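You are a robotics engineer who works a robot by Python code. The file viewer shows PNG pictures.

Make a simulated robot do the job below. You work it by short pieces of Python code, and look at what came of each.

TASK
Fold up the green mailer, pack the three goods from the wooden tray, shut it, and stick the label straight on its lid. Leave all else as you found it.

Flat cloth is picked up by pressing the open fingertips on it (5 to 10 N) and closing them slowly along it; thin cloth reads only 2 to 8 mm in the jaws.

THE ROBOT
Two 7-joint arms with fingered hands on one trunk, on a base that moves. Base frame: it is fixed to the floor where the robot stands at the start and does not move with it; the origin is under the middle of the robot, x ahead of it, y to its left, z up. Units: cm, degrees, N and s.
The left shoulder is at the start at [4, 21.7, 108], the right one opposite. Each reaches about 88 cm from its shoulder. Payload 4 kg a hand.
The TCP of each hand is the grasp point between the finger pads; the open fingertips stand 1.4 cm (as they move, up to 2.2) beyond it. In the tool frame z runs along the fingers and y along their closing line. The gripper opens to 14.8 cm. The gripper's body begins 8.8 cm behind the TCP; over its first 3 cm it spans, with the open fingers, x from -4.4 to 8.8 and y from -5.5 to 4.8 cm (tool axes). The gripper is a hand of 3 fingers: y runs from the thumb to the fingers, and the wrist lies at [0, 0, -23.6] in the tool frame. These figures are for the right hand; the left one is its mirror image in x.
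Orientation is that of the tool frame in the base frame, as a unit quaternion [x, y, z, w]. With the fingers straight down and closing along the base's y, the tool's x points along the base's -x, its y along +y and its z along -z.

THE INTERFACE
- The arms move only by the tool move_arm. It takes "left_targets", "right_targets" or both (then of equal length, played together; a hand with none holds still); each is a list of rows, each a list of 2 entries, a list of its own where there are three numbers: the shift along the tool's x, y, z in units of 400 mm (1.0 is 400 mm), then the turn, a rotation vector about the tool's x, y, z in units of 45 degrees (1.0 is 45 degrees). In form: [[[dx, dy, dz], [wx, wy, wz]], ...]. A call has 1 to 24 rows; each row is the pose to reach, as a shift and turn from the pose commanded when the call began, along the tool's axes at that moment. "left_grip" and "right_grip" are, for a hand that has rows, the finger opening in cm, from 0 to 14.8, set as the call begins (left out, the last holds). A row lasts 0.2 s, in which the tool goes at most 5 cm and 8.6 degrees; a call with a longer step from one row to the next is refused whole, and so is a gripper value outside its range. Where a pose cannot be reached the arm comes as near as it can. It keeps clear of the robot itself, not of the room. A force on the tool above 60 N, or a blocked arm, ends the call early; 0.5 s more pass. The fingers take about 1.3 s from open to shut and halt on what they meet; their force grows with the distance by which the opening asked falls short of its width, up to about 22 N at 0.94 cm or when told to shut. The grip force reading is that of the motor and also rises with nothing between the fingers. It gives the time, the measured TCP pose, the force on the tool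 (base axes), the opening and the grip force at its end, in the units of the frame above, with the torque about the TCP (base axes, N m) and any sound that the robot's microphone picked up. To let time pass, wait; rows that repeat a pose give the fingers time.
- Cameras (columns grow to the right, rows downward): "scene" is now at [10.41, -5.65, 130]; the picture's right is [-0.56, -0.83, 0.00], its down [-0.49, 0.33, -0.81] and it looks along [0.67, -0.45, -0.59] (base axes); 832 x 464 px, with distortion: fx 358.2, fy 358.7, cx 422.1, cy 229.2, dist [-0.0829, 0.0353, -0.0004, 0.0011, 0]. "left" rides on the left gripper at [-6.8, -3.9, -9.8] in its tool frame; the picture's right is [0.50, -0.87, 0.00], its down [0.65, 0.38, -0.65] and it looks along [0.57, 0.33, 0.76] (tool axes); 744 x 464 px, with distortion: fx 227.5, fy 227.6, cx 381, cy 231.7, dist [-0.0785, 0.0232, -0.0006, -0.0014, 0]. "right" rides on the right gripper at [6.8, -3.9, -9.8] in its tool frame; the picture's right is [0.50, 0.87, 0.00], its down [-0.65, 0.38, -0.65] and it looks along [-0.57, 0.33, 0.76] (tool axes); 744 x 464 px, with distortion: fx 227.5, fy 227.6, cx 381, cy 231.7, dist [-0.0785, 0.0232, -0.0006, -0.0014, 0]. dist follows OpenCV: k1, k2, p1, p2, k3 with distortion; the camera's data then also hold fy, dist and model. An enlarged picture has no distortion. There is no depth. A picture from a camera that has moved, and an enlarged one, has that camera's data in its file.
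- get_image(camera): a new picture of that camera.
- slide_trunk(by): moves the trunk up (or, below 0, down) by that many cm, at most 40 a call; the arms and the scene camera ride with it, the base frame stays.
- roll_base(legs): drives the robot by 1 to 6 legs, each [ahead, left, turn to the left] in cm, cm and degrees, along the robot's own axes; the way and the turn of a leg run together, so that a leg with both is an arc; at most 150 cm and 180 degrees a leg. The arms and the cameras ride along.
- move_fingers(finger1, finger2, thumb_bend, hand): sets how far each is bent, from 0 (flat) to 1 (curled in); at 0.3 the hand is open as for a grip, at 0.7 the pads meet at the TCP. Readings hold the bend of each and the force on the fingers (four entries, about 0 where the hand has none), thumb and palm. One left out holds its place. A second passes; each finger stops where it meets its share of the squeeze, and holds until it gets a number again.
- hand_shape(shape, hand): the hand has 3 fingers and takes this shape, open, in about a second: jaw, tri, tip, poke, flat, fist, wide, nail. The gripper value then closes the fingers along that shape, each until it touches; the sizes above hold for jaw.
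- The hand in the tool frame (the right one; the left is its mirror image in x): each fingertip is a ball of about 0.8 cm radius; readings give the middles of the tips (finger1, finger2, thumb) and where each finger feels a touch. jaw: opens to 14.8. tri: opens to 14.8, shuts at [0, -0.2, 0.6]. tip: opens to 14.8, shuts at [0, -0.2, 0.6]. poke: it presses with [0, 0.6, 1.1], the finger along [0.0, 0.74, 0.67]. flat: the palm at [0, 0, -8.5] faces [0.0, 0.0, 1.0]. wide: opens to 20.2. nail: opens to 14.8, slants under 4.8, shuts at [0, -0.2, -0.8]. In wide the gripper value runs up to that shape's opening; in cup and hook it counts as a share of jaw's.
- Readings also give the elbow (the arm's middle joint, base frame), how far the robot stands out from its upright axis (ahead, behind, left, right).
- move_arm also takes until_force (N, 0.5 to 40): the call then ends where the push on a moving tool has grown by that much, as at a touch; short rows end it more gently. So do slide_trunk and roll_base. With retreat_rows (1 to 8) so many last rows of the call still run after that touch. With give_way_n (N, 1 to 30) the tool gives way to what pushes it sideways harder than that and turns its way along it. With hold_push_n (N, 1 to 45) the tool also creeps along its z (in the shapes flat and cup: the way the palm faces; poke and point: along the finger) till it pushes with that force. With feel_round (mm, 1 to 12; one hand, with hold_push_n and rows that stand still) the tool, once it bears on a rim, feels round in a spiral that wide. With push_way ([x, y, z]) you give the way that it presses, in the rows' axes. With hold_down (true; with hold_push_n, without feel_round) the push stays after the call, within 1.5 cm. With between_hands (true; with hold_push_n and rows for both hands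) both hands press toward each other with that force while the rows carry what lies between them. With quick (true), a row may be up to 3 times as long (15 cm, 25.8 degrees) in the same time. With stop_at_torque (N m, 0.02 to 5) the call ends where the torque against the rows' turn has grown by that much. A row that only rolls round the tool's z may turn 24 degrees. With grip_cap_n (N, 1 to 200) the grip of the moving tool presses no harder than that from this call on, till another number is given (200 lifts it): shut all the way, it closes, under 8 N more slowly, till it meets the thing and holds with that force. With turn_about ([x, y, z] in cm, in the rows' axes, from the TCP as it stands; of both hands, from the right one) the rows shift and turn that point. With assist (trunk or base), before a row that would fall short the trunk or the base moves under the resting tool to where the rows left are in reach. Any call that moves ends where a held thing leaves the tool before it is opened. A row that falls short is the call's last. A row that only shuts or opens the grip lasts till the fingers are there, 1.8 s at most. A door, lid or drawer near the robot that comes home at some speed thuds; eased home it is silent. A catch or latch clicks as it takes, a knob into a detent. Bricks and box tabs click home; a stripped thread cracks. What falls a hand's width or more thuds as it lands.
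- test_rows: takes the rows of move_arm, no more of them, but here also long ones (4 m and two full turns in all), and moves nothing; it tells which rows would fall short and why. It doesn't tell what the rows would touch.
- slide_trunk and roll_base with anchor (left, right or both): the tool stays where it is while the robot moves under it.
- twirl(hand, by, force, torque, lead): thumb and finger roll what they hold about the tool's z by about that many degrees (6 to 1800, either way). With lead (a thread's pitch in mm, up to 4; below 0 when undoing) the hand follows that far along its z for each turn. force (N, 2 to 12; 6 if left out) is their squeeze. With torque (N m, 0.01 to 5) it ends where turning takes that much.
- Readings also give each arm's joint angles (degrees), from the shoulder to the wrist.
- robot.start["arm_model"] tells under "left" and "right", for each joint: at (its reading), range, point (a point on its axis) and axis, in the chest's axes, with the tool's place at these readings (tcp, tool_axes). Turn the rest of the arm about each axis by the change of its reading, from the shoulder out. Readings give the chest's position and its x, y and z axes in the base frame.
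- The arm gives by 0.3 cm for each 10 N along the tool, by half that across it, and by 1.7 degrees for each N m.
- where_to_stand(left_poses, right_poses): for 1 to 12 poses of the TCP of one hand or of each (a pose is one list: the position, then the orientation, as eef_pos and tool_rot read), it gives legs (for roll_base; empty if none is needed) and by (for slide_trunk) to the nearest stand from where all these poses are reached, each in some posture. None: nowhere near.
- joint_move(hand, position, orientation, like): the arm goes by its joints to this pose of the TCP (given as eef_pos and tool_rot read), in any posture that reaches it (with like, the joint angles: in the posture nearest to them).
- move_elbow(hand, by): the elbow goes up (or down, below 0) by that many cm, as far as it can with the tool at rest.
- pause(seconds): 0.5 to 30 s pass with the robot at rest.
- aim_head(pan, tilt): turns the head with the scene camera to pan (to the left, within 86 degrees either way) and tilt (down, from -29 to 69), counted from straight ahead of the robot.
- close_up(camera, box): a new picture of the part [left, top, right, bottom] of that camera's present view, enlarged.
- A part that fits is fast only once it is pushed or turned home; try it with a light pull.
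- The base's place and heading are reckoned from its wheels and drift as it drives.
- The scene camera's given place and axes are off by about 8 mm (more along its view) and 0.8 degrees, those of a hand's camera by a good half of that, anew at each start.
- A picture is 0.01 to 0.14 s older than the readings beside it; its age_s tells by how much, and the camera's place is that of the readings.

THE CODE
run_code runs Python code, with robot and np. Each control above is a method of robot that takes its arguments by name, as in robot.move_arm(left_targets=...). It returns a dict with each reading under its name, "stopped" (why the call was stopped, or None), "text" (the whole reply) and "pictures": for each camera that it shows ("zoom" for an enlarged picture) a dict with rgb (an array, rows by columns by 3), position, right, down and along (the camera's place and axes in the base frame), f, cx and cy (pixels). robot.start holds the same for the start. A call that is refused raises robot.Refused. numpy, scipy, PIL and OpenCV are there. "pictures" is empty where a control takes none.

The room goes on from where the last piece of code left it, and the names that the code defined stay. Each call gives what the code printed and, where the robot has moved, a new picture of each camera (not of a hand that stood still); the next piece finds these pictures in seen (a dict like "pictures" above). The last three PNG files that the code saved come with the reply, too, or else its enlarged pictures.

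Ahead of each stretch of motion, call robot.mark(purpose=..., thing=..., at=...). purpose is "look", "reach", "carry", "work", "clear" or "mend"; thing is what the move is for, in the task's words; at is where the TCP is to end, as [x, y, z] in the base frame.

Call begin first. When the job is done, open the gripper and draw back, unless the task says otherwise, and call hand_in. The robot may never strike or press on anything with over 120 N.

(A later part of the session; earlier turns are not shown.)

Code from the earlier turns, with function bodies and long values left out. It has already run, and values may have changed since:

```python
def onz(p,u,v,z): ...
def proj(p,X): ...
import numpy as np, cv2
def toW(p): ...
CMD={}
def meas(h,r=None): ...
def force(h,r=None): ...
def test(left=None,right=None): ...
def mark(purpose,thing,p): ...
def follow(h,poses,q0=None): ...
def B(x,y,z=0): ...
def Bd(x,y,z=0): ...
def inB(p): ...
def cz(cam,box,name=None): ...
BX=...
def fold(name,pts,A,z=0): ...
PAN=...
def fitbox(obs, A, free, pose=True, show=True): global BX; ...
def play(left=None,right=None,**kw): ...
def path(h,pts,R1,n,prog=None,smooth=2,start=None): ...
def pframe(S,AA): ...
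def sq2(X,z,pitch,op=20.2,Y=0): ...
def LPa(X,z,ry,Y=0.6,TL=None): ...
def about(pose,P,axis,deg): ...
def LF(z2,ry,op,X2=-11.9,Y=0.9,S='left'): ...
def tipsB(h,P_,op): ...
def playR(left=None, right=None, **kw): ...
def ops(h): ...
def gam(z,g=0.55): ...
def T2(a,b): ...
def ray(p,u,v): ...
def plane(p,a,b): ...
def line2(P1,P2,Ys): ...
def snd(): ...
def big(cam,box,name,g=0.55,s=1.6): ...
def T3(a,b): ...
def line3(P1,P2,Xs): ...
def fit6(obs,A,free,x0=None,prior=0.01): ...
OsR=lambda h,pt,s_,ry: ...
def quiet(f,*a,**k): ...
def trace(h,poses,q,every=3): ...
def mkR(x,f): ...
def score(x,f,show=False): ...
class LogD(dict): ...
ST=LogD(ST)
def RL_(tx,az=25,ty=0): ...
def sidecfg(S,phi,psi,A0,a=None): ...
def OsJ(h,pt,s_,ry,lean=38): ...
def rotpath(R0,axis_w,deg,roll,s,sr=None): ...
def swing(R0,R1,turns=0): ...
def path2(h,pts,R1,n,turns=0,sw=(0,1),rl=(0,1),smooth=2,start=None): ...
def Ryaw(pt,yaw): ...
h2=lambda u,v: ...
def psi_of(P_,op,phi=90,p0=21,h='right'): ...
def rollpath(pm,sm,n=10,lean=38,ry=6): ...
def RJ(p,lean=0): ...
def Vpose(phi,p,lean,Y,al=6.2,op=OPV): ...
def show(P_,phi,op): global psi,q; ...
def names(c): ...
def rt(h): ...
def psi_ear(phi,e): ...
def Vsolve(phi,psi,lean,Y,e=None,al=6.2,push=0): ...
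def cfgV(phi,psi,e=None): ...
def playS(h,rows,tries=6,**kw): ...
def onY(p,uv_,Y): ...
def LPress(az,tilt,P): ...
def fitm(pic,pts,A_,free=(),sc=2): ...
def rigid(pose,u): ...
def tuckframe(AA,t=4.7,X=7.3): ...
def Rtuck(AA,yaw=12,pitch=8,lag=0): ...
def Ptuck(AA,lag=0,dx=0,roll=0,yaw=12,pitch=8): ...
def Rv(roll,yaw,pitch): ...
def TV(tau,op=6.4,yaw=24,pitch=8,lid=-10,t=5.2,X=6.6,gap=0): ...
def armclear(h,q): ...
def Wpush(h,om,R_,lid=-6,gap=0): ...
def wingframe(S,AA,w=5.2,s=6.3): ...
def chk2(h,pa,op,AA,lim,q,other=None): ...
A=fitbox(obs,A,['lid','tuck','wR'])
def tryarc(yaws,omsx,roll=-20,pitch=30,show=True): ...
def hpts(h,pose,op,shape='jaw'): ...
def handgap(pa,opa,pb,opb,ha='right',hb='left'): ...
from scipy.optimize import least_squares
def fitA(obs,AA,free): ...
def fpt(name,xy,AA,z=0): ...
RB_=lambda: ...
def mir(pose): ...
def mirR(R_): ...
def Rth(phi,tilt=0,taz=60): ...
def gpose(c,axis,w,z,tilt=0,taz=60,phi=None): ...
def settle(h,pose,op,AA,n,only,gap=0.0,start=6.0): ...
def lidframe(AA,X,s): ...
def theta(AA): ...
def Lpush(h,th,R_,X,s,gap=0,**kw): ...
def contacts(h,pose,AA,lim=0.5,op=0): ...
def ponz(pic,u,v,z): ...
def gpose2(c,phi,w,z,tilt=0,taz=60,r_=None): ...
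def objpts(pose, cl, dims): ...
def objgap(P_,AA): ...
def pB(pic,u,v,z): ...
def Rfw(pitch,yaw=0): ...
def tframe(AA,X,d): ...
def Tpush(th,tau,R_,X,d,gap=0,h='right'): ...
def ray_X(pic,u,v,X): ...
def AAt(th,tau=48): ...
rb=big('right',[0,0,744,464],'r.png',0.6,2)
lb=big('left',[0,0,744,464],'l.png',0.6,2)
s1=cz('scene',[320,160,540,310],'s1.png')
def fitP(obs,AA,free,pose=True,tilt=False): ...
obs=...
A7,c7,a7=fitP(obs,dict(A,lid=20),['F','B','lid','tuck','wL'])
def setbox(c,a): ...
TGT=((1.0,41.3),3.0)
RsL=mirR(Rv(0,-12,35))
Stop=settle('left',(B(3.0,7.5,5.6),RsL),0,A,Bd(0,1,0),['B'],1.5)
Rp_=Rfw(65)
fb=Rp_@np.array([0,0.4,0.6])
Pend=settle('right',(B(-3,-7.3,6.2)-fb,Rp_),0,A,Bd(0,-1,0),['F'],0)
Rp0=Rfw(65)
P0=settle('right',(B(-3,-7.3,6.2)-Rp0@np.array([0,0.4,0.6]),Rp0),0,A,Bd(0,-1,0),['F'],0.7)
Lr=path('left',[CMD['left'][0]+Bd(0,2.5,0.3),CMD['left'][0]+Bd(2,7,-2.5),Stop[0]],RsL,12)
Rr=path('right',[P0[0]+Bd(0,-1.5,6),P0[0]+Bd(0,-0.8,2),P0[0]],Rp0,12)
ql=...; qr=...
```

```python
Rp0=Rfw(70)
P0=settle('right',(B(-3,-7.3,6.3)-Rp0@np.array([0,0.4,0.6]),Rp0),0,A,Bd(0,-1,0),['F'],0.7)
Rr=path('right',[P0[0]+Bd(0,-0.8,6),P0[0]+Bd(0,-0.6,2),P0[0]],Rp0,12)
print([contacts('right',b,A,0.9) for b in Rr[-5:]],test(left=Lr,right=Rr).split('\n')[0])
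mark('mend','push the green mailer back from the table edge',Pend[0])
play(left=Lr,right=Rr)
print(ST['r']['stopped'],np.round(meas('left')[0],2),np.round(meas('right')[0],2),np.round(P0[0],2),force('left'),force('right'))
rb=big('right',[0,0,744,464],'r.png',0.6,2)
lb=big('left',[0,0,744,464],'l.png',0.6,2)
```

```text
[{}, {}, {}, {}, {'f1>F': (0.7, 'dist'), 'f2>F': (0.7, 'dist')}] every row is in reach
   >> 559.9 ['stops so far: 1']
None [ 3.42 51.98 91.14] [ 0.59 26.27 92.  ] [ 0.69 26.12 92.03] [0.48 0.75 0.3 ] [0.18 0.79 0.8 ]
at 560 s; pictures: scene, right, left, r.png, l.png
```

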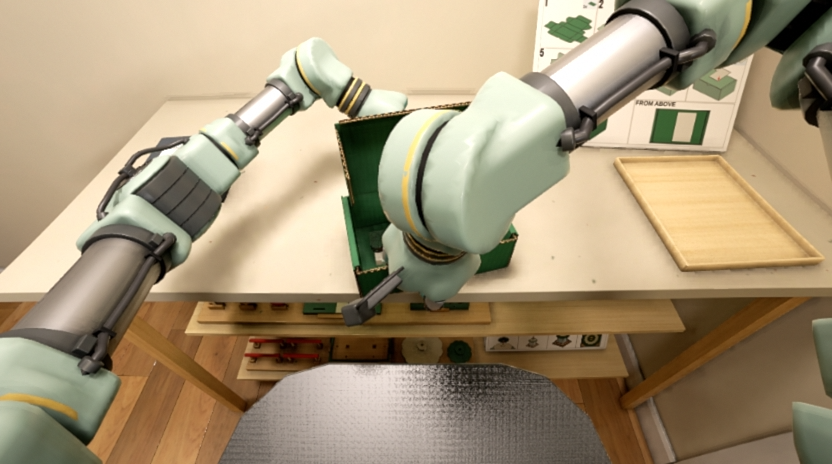

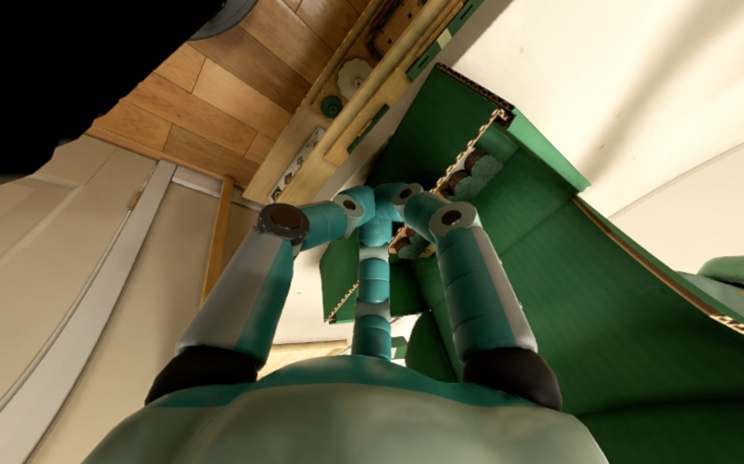

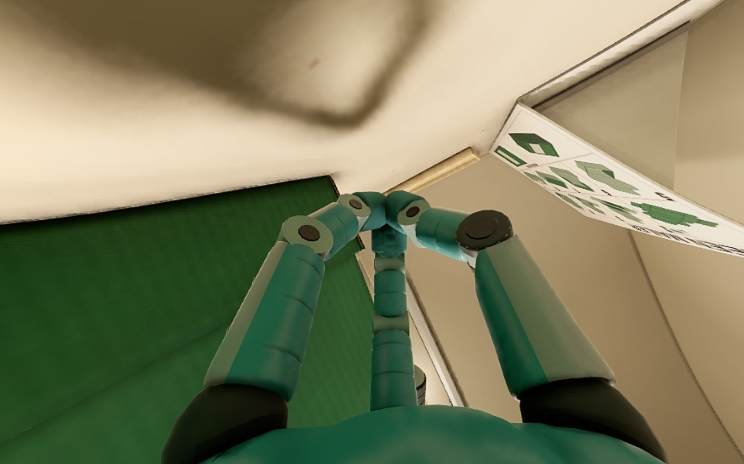

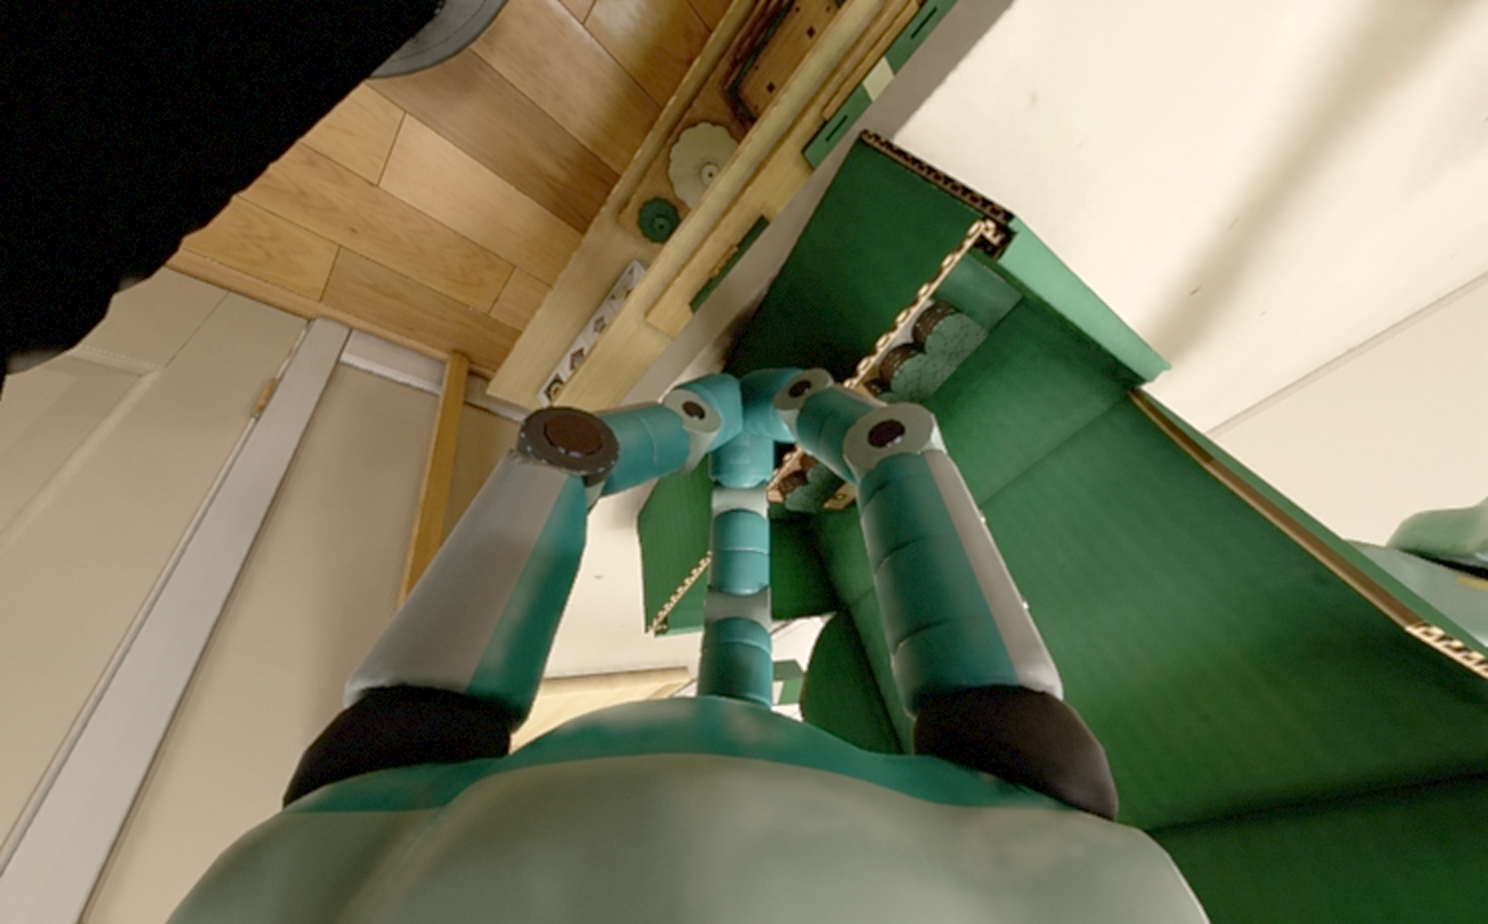

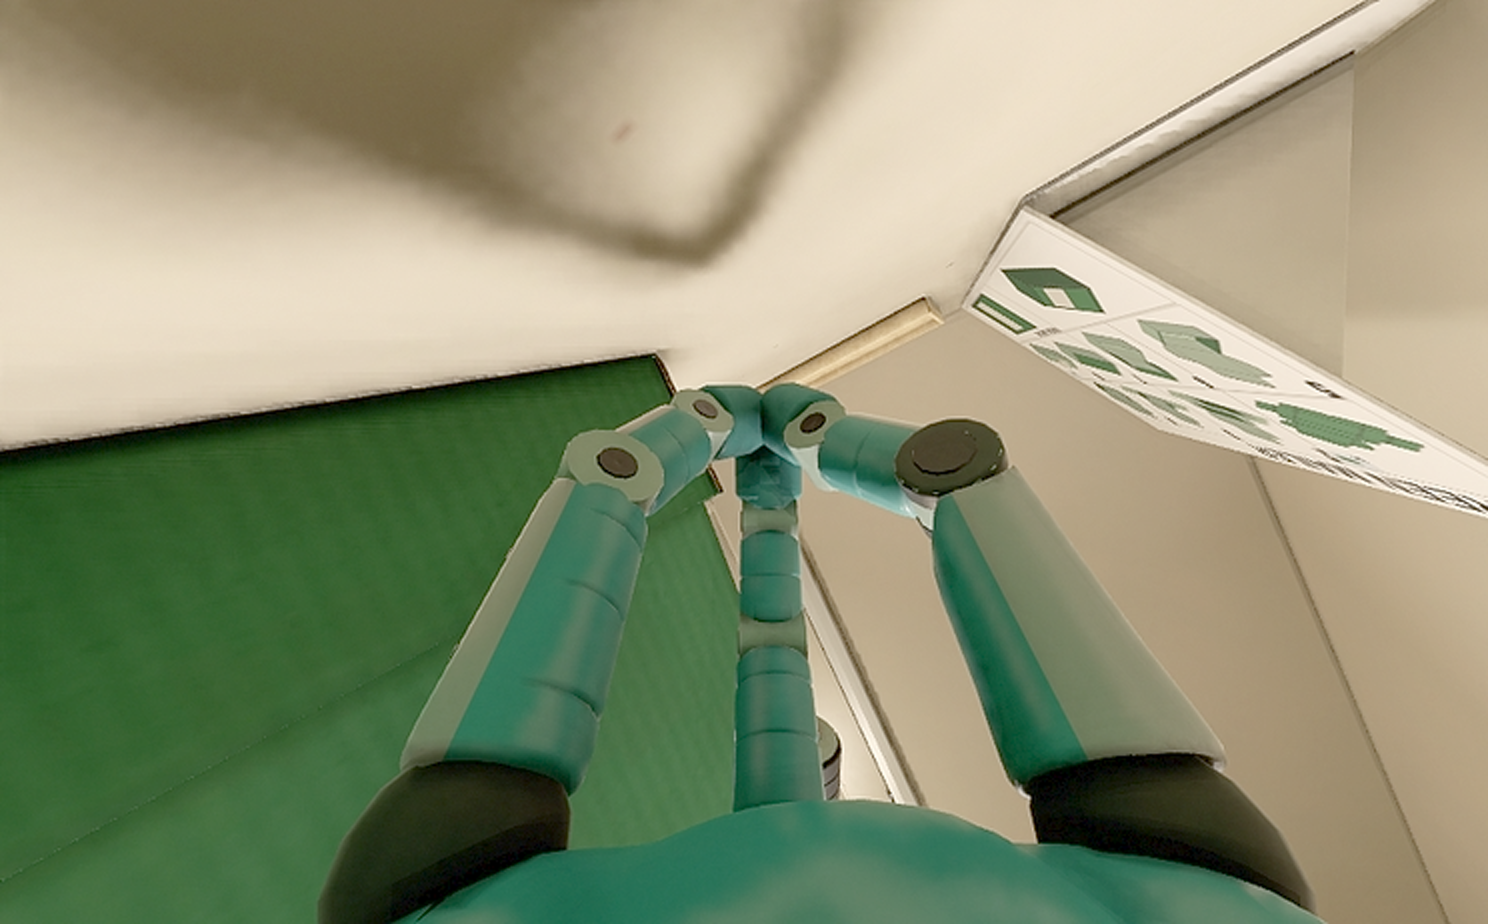

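```python
setbox(*TGT); a_=BX['a']
Rp1=Rfw(70)
Pend=settle('right',(B(-3,-7.3,6.3)-Rp1@np.array([0,0.4,0.6]),Rp1),0,A,Bd(0,-1,0),['F'],-0.2)
print(np.round(Pend[0],2))
playS('right',path('right',[P0[0]+np.array([-0.25,1.0,0]),Pend[0]],Rp1,7),until_force=3.5)
print(ST['r']['stopped'],np.round(meas('right')[0],2),force('left'),force('right'))
rb=big('right',[0,0,744,464],'r.png',0.6,2)
lb=big('left',[0,0,744,464],'l.png',0.6,2)
s1=cz('scene',[300,70,540,290],'s1.png')
```

```text
[-1.53 32.33 92.03]
   >> 563.0 ['stops so far: 1']
None [-1.67 32.31 91.95] [ 0.1  -0.01  0.  ] [-0.16 -0.59  1.2 ]
at 563 s; pictures: scene, right, r.png, l.png, s1.png
```

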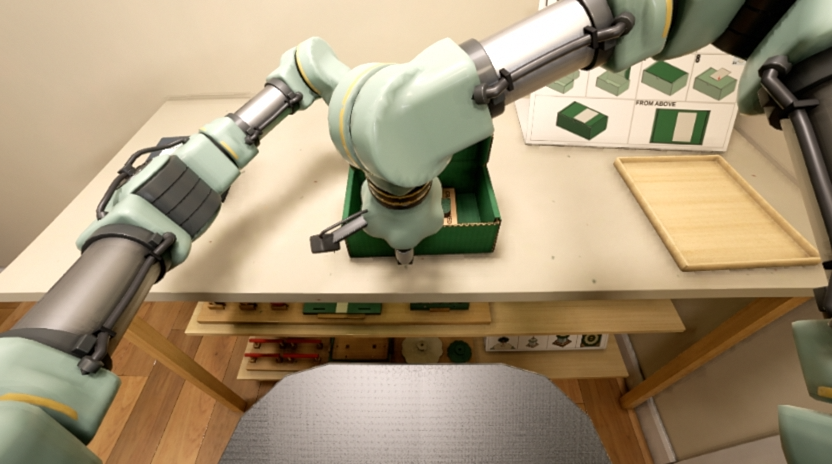

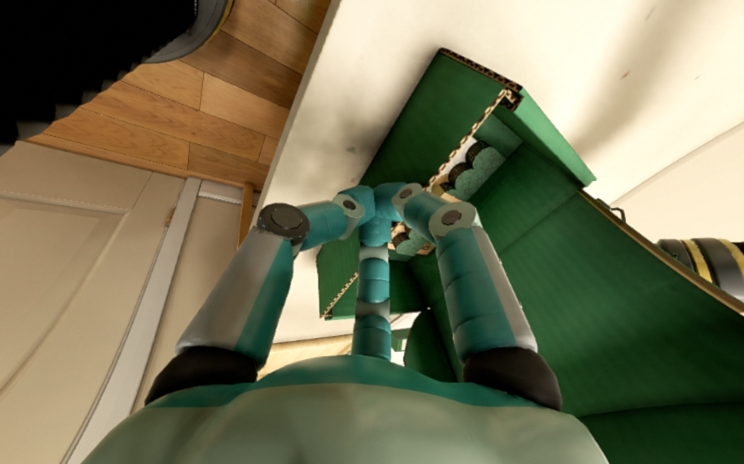

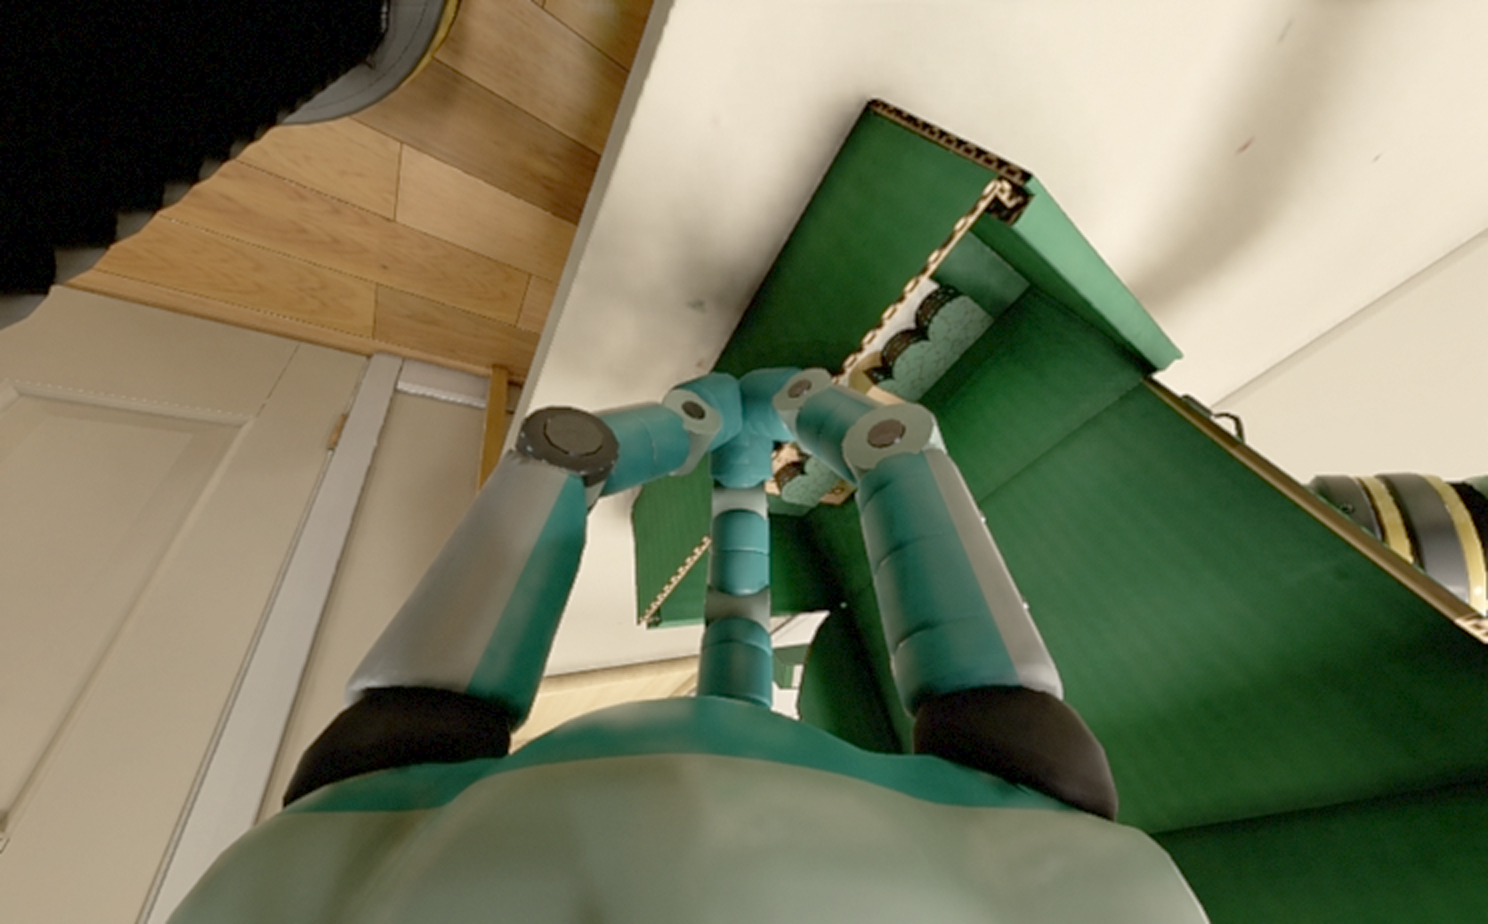

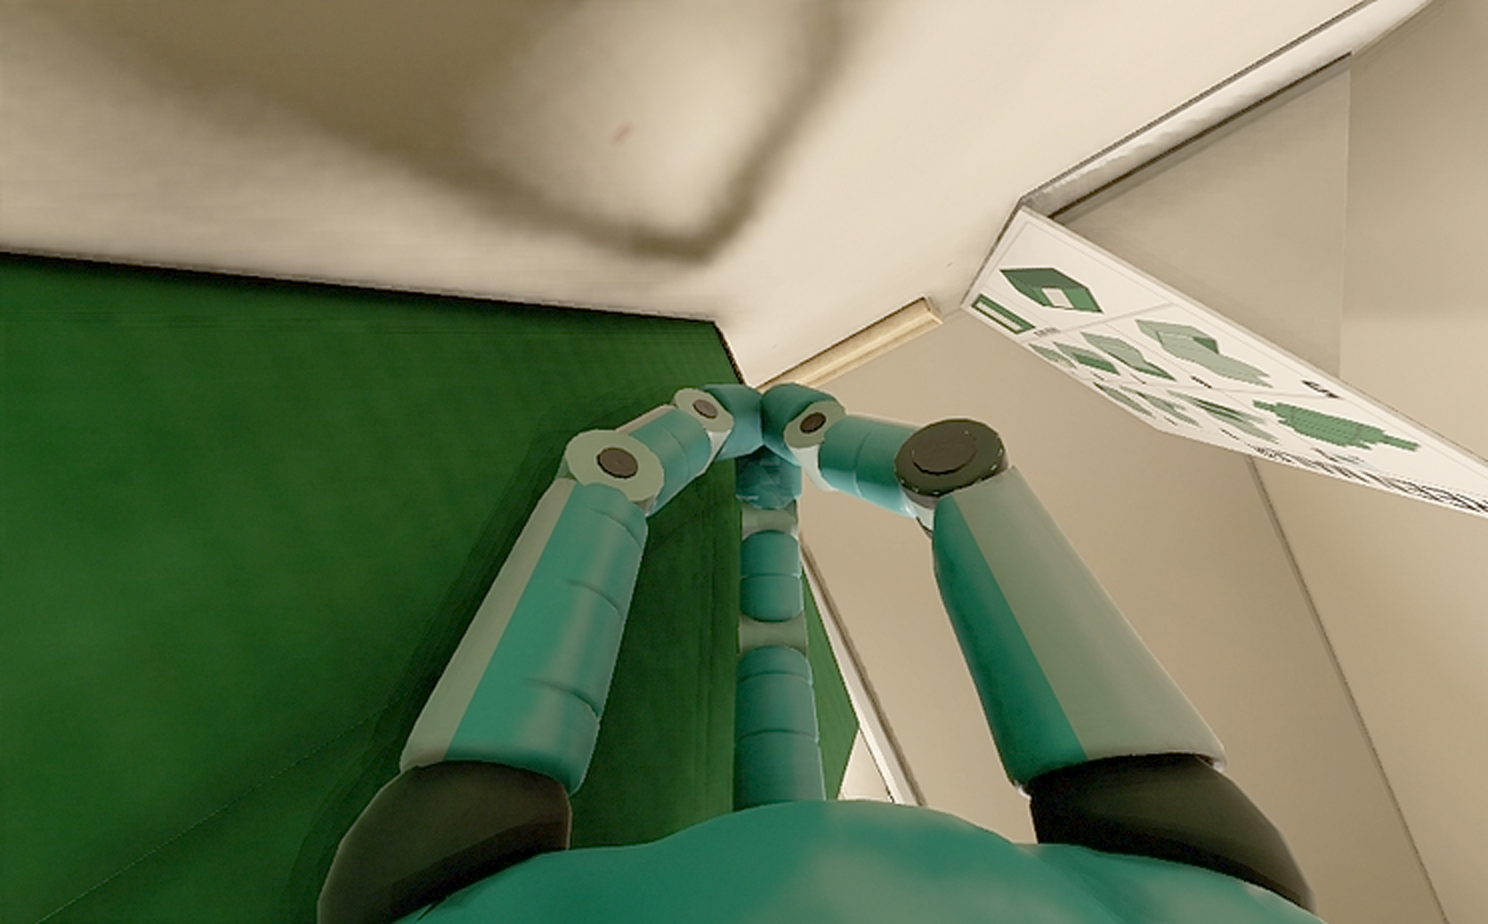

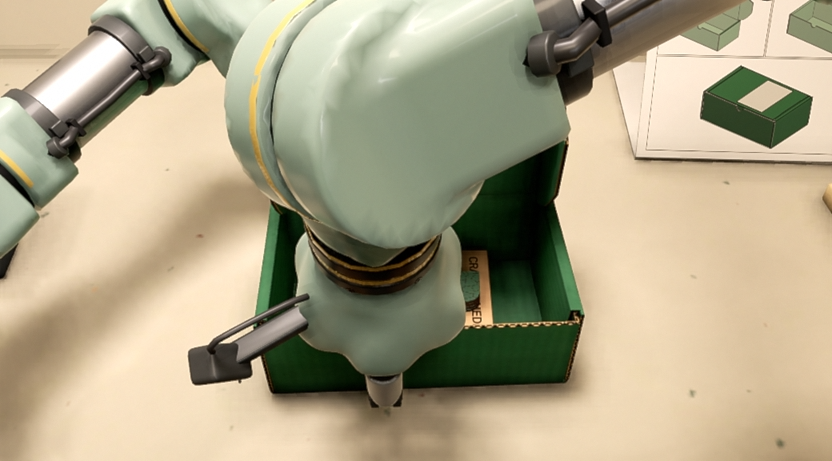

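```python
obs=[(s1,'pt',(-10.75,-6.95,-0.3),(272,394)),(s1,'pt',(10.75,-6.95,-0.3),(566,381)),(s1,'F',(10.6,-14.02),(580,322)),
 (rb,'pt',(-11.05,6.6,7.5),h2(1182,355)),(rb,'pt',(-10.75,-6.95,-0.3),h2(869,101)),(rb,'F',(-10.6,-14.02),h2(997,181)),(rb,'F',(10.6,-14.02),h2(642,622)),(rb,'wL',(-16.15,24.2),h2(1462,618)),(rb,'wL',(-16.15,19.6),h2(1232,443)),
 (lb,'pt',(10.75,6.95,-0.3),h2(714,320)),(lb,'lid',(9.72,27.1),h2(860,722))]
A8,c8,a8=fitP(obs,dict(A),['F','lid','wL'])
print(theta(A8))
setbox(c8,a8); a_=BX['a']; A.update(lid=A8['lid'],F=A8['F'])
print('left gap',contacts('left',meas('left'),A,2.5))
print('back foot (left cam)',[pB(lb,u,v,-0.33).tolist() for u,v in [(5,253),(350,287),(714,320)]])
```

```text
c [ 0.39 41.58 85.3 ] a 2.8 {'F': 82.1, 'lid': 9.2, 'wL': 91.6} res cm [0.38 0.37 0.2  0.65 0.14 0.25 0.3  0.09 0.07 0.39 0.09]
82.8000000000002
left gap {'f1>B': (1.16, 'mid'), 'palm>B': (2.03, ''), 'f2>B': (1.26, 'dist'), 'f1>lid': (1.49, 'prox'), 'palm>lid': (1.71, ''), 'f2>lid': (0.81, 'mid')}
back foot (left cam) [[-6.19, 6.47, -0.33], [-2.66, 6.39, -0.33], [11.27, 6.3, -0.33]]
at 563 s; pictures: none, as the robot has not moved
```

```python
seq=[(83,47,82),(76,49,81),(69,51,80),(62,54,78),(55,57,75),(48,61,72),(43,68,68),(39,77,64),(36,86,60),(34.5,95,56),(34,102,53),(30,103,52),(26,102,52),(22,99,52)]
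TR=[]
qr=ST['r']['right_joint angles']
Tpre,_=Tpush(83,47,Rfw(82),0.0,3.3,gap=1.0)
Rr=path('right',[B(-2.8,-10,10),B(-1.8,-8.5,19),B(-0.6,-3.5,27),B(0,1.5,27.3),Tpre[0]],Rfw(82),13)
Ls=(CMD['left'][0]+Bd(0.3,-0.8,0),CMD['left'][1])
for b in Rr:
    qr,e=follow('right',[b],qr); c=contacts('right',b,A,1.5)
    if c or e>0.1: print(np.round(inB(b[0]),1),round(float(e),1),c)
for th,tau,pt_ in seq:
    pose,AA=Tpush(th,tau,Rfw(pt_),0.0,3.3)
    TR.append(pose); qr,e=follow('right',[pose],qr)
    print(th,tau,np.round(inB(pose[0]),2),'tip',np.round(inB(fpt('tuck',(0,33.8),AA))[1:],1),np.round(qr),round(float(e),1),contacts('right',pose,AA,0.4),handgap(pose,0,Ls,0)[0])
print(test(right=Rr+TR[:10]).split('\n')[0])
```

```text
[-2.5 -9.5  8.5] 0.0 {'f1>F': (0.56, 'tip'), 'f2>F': (0.56, 'tip'), 'f3>F': (1.44, 'tip')}
[-0.3 -1.  26.9] 0.0 {'f1>tuck': (1.38, 'tip'), 'f2>tuck': (1.38, 'tip')}
[-0.1  1.1 26.7] 0.0 {'f3>tuck': (1.02, 'tip')}
[-0.   2.7 25.9] 0.0 {'f3>tuck': (1.17, 'dist')}
[ 0.   3.9 24.9] 0.0 {'f3>tuck': (1.05, 'dist')}
83 47 [ 0.    3.3  24.12] tip [-0.1 24. ] [ 122.    8.  -98.   70.  152. -115.   96.] 0.0 {'f3>tuck': (0.0, 'dist')} 8.5
76 49 [ 0.    1.13 23.37] tip [-2.2 22.8] [ 123.   10.  -98.   78.  150. -111.  100.] 0.0 {'f3>tuck': (0.01, 'tip')} 9.1
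69 51 [ 0.   -0.87 22.37] tip [-4.1 21.3] [ 124.   12.  -97.   86.  148. -108.  104.] 0.0 {'f3>tuck': (0.0, 'tip')} 9.8
62 54 [-0.   -2.74 21.04] tip [-5.8 19.5] [ 124.   14.  -97.   94.  144. -104.  108.] 0.0 {'f3>tuck': (0.01, 'tip')} 10.6
55 57 [ 0.   -4.38 19.48] tip [-7.2 17.5] [ 124.   15.  -97.  102.  139. -101.  113.] 0.0 {'f1>tuck': (0.28, 'tip'), 'f2>tuck': (0.28, 'tip'), 'f3>tuck': (0.01, 'tip')} 11.4
48 61 [ 0.   -5.76 17.65] tip [-8.2 15.3] [124.  16. -97. 110. 133. -97. 118.] 0.0 {'f1>tuck': (0.11, 'tip'), 'f2>tuck': (0.11, 'tip'), 'f3>tuck': (0.01, 'tip')} 12.1
43 68 [-0.   -6.54 15.99] tip [-8.6 13.2] [123.  16. -98. 116. 126. -95. 124.] 0.0 {'f1>tuck': (0.01, 'tip'), 'f2>tuck': (0.01, 'tip'), 'f3>tuck': (0.07, 'tip')} 12.5
39 77 [-0.   -6.95 14.52] tip [-8.3 11.2] [123.  16. -99. 121. 119. -94. 131.] 0.0 {'f1>tuck': (0.01, 'tip'), 'f2>tuck': (0.01, 'tip'), 'f3>tuck': (0.26, 'tip')} 12.7
36 86 [-0.   -7.05 13.3 ] tip [-7.8  9.7] [ 122.   15. -101.  125.  113.  -94.  137.] 0.0 {'f1>tuck': (0.01, 'tip'), 'f2>tuck': (0.01, 'tip')} 12.6
34.5 95 [ 0.   -6.87 12.49] tip [-6.9  8.7] [ 122.   14. -103.  129.  108.  -95.  142.] 0.0 {'f1>tuck': (0.01, 'tip'), 'f2>tuck': (0.01, 'tip')} 12.3
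34 102 [ 0.   -6.61 12.06] tip [-6.2  8.3] [ 121.   13. -104.  130.  104.  -96.  146.] 0.0 {'f1>tuck': (0.01, 'tip'), 'f2>tuck': (0.01, 'tip')} 12.0
30 103 [ 0.   -6.86 11.1 ] tip [-6.1  7.3] [ 121.   12. -105.  132.  102.  -97.  149.] 0.0 {'f1>tuck': (0.01, 'tip'), 'f2>tuck': (0.01, 'tip')} 12.2
26 102 [ 0.   -7.13 10.21] tip [-6.2  6.4] [ 120.   12. -106.  133.  100.  -97.  151.] 0.0 {'f1>tuck': (0.01, 'tip'), 'f2>tuck': (0.01, 'tip')} 12.5
22 99 [ 0.   -7.45  9.35] tip [-6.5  5.6] [ 119.   11. -107.  134.   99.  -98.  153.] 0.0 {'f1>tuck': (0.01, 'tip'), 'f2>tuck': (0.01, 'tip')} 12.8
every row is in reach
at 563 s; pictures: scene
```

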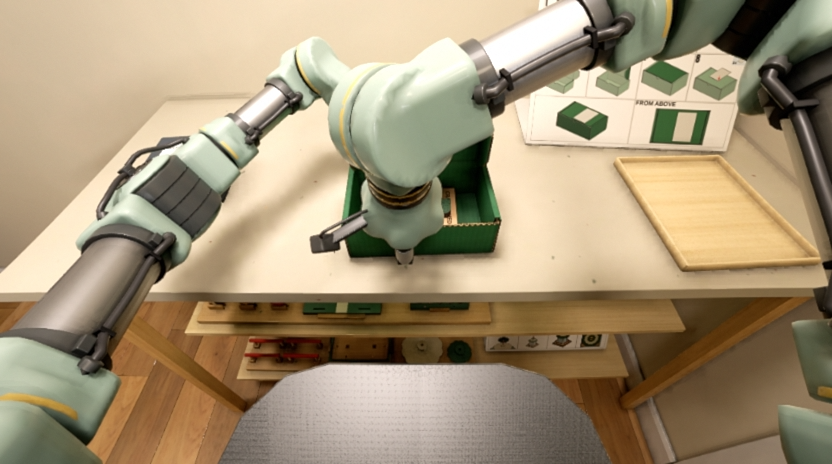

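```python
seq=[(83,47,88),(76,49,86),(69,51,83),(62,54,80),(55,57,76),(48,61,72),(43,68,68),(39,77,64),(36,86,60),(34.5,95,56),(34,102,53),(30,103,52),(26,102,52),(22,99,52)]
Tpre,_=Tpush(83,47,Rfw(88),0.0,3.2,gap=1.2)
first=(CMD['right'][0]+Bd(0,-0.9,0.3),CMD['right'][1])
Rr=[first]+path('right',[B(-2.7,-11,11),B(-1.8,-9,20),B(-0.6,-4,28.5),B(0,1.5,28.7),Tpre[0]],Rfw(88),14,start=first)
print([ (np.round(inB(b[0]),1).tolist(),c) for b in Rr for c in [contacts('right',b,A,1.6)] if c])
Lr=[CMD['left']]*10+path('left',[Ls[0]],Ls[1],5)
print(contacts('left',Ls,A,1.0))
mark('reach','tuck flap of the green mailer',Tpre[0])
play(left=Lr,right=Rr)
print(ST['r']['stopped'],np.round(inB(meas('left')[0]),2),np.round(inB(meas('right')[0]),2),np.round(inB(Tpre[0]),2),force('left'),force('right'))
rb=big('right',[0,0,744,464],'r.png',0.6,2)
s1=cz('scene',[300,50,540,290],'s1.png')
```

```text
[([-2.4, -10.0, 7.0], {'f1>F': (0.7, 'dist'), 'f2>F': (0.69, 'dist')}), ([-2.5, -10.4, 8.8], {'f1>F': (1.51, 'tip'), 'f2>F': (1.51, 'tip')}), ([-0.0, 4.1, 25.0], {'f3>tuck': (1.25, 'tip')})]
{'f1>B': (0.5, 'mid'), 'f2>B': (0.45, 'dist'), 'f1>lid': (0.93, 'prox'), 'f2>lid': (0.05, 'mid'), 'palm>lid': (0.97, '')}
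   >> 566.5 ['stops so far: 1']
None [3.79 9.51 5.99] [-0.04  4.2  24.85] [-0.    4.06 24.96] [-0.96  0.4  -0.3 ] [-0.45 -0.46  0.2 ]
at 566 s; pictures: scene, right, left, r.png, s1.png
```

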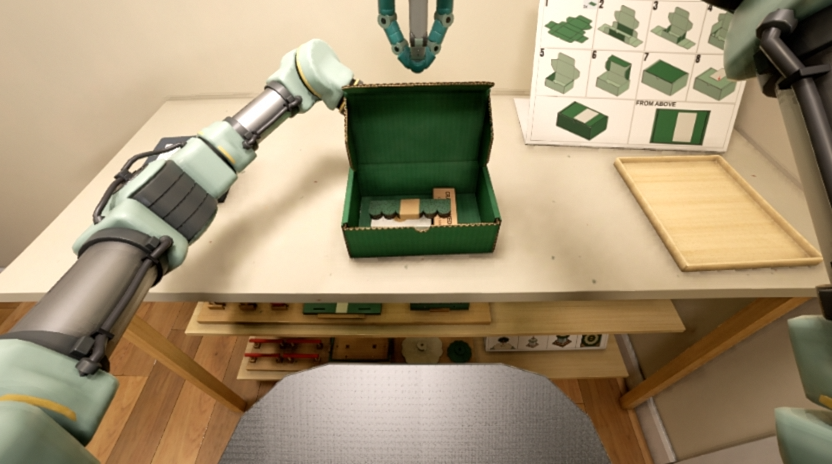

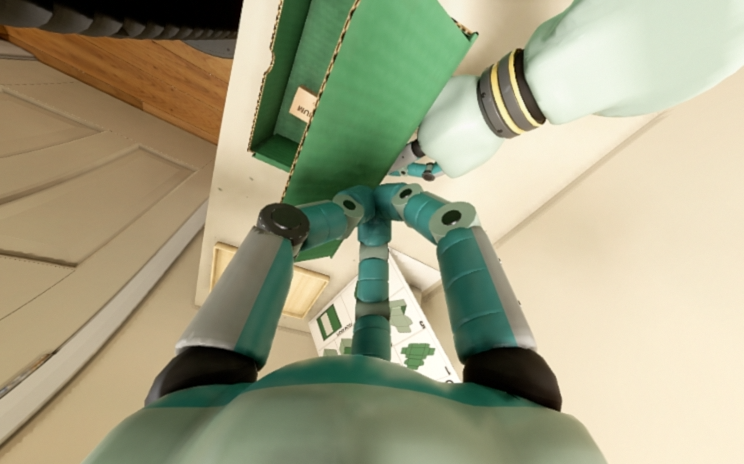

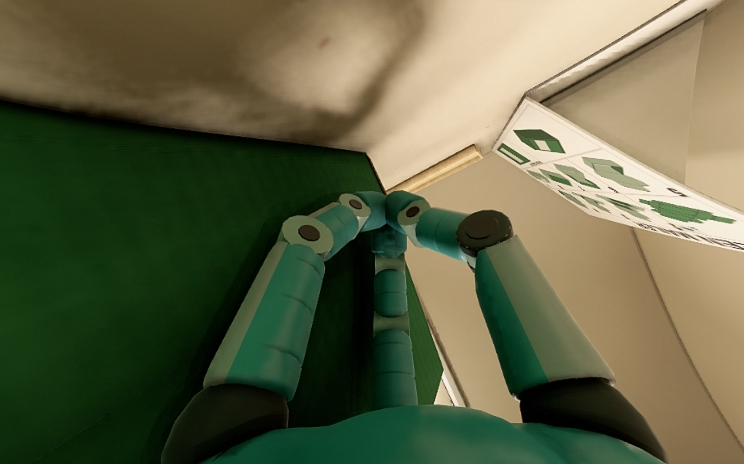

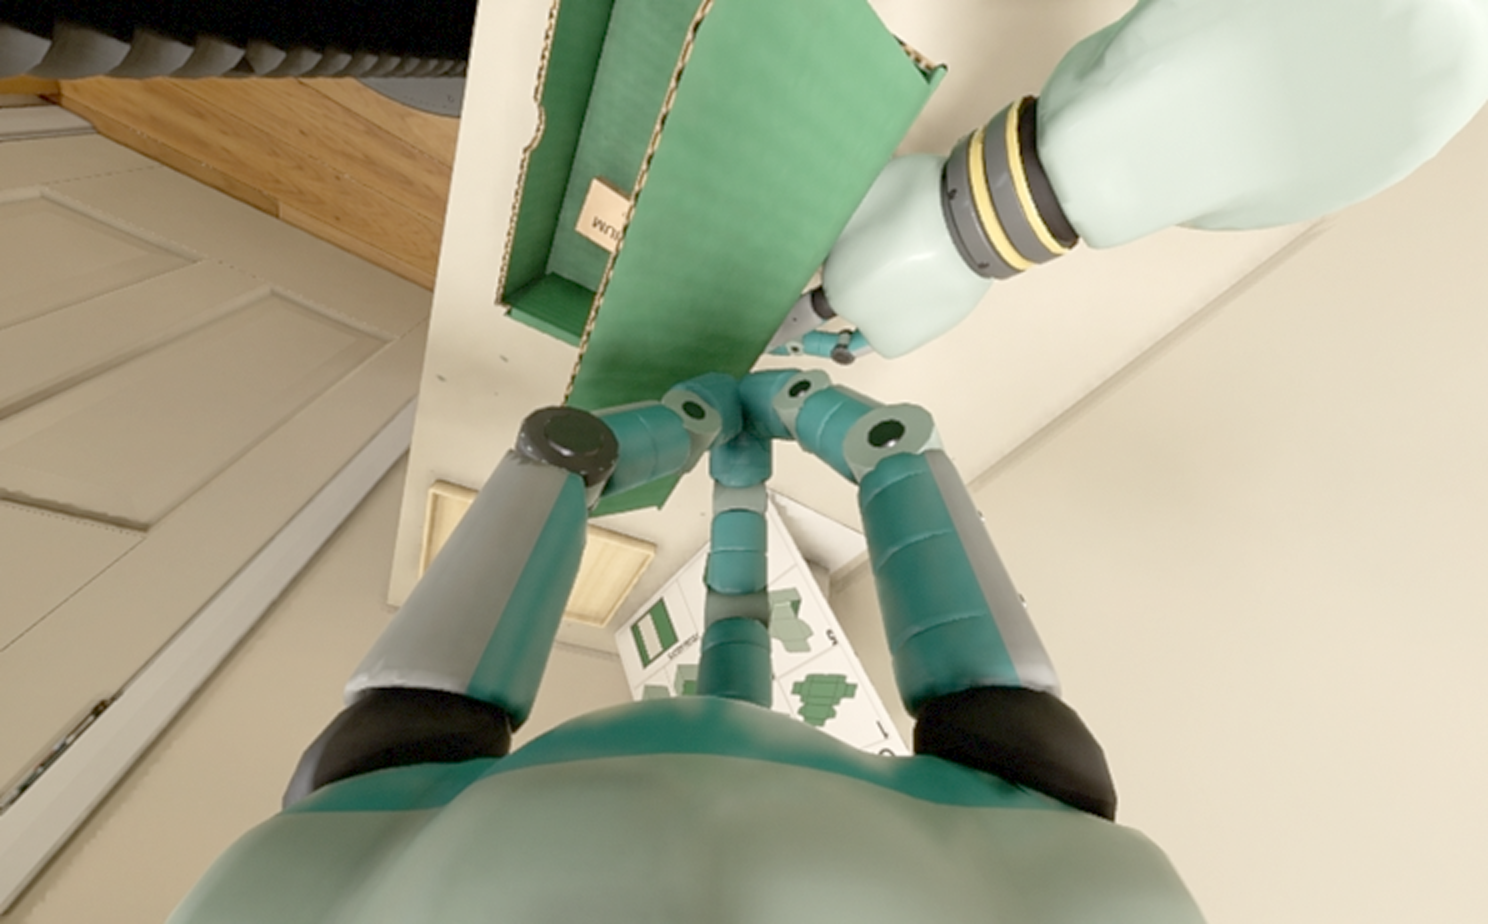

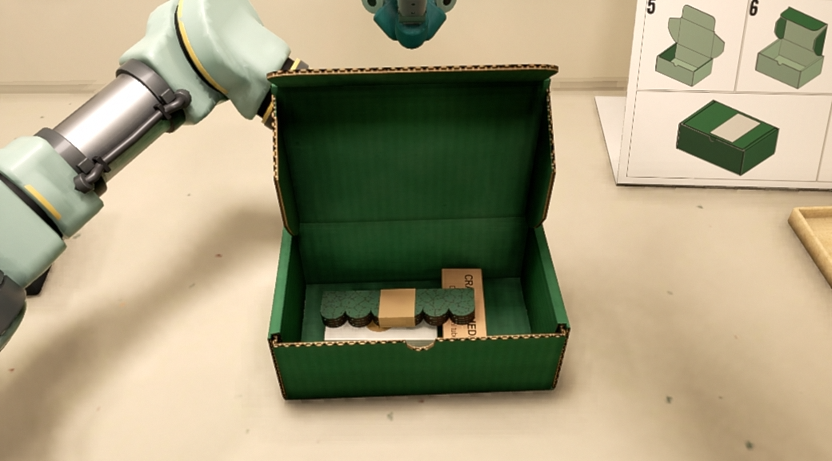

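```python
obs=[(s1,'pt',(-10.75,-6.75,-0.3),(283,400)),(s1,'pt',(10.75,-6.75,-0.3),(554,389)),(s1,'F',(10.6,-14.02),(567,331)),(s1,'F',(-10.6,-14.02),(273,343)),
 (s1,'lid',(9.72,27.1),(550,80)),(s1,'wR',(16.15,24.2),(555,166)),(s1,'wL',(-16.15,24.2),(276,172)),(s1,'tuck',(7,33.8),(525,66)),(s1,'tuck',(-7,33.8),(305,71)),
 (rb,'lid',(-9.72,27.1),h2(945,67)),(rb,'lid',(9.72,27.1),h2(661,507)),(rb,'F',(10.6,-14.02),h2(499,302)),(rb,'F',(0,-13.0),h2(541,125))]
A9,c9,a9=fitP(obs,dict(A),['F','B','lid','tuck','wL','wR']); print(theta(A9))
# tuck's free edge seen by the hand camera and the scene camera
for tau in (43,47,51,55):
    a=dict(A9,tuck=tau); print(tau,[np.round(np.ravel(proj(rb,fpt('tuck',(X,33.8),a)))[:2]*2).tolist() for X in (-4,0,5)],np.round(np.ravel(proj(s1,fpt('tuck',(0,33.8),a)))[:2]))
print('seen edge (707,5) (655,140) (610,270) (570,400); scene (415,69)')
```

```text
c [ 0.38 41.54 85.3 ] a 2.2 {'F': 83.0, 'B': 104.7, 'lid': -16.8, 'tuck': 55.4, 'wL': 92.5, 'wR': 91.7} res cm [0.31 0.36 0.49 0.27 0.25 0.13 0.2  0.25 0.39 0.33 0.26 0.33 0.37]
92.09999999999987
43 [[700.0, 245.0], [636.0, 385.0], [584.0, 497.0]] [414.  43.]
47 [[687.0, 233.0], [626.0, 373.0], [577.0, 487.0]] [414.  51.]
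51 [[676.0, 221.0], [618.0, 362.0], [570.0, 476.0]] [414.  59.]
55 [[666.0, 210.0], [610.0, 351.0], [565.0, 466.0]] [415.  67.]
seen edge (707,5) (655,140) (610,270) (570,400); scene (415,69)
at 566 s; pictures: none, as the robot has not moved
```

```python
TR=[Tpush(th,tau,Rfw(pt_),0.0,3.2)[0] for th,tau,pt_ in seq]
mark('work','shut the lid and tuck of the green mailer',TR[-1][0])
playS('right',TR[:7],until_force=6)
print(ST['r']['stopped'],np.round(inB(meas('right')[0]),2),np.round(inB(TR[6][0]),2),force('left'),force('right'))
rb=big('right',[0,0,744,464],'r.png',0.6,2)
lb=big('left',[0,0,744,464],'l.png',0.6,2)
s1=cz('scene',[300,50,540,290],'s1.png')
```

```text
>> 572.8 ['stops so far: 1']
None [ 0.09 -6.42 16.19] [ 0.   -6.45 16.03] [-0.44 -0.36 -0.7 ] [ 0.63 -1.67  2.5 ]
at 573 s; pictures: scene, right, r.png, l.png, s1.png
```

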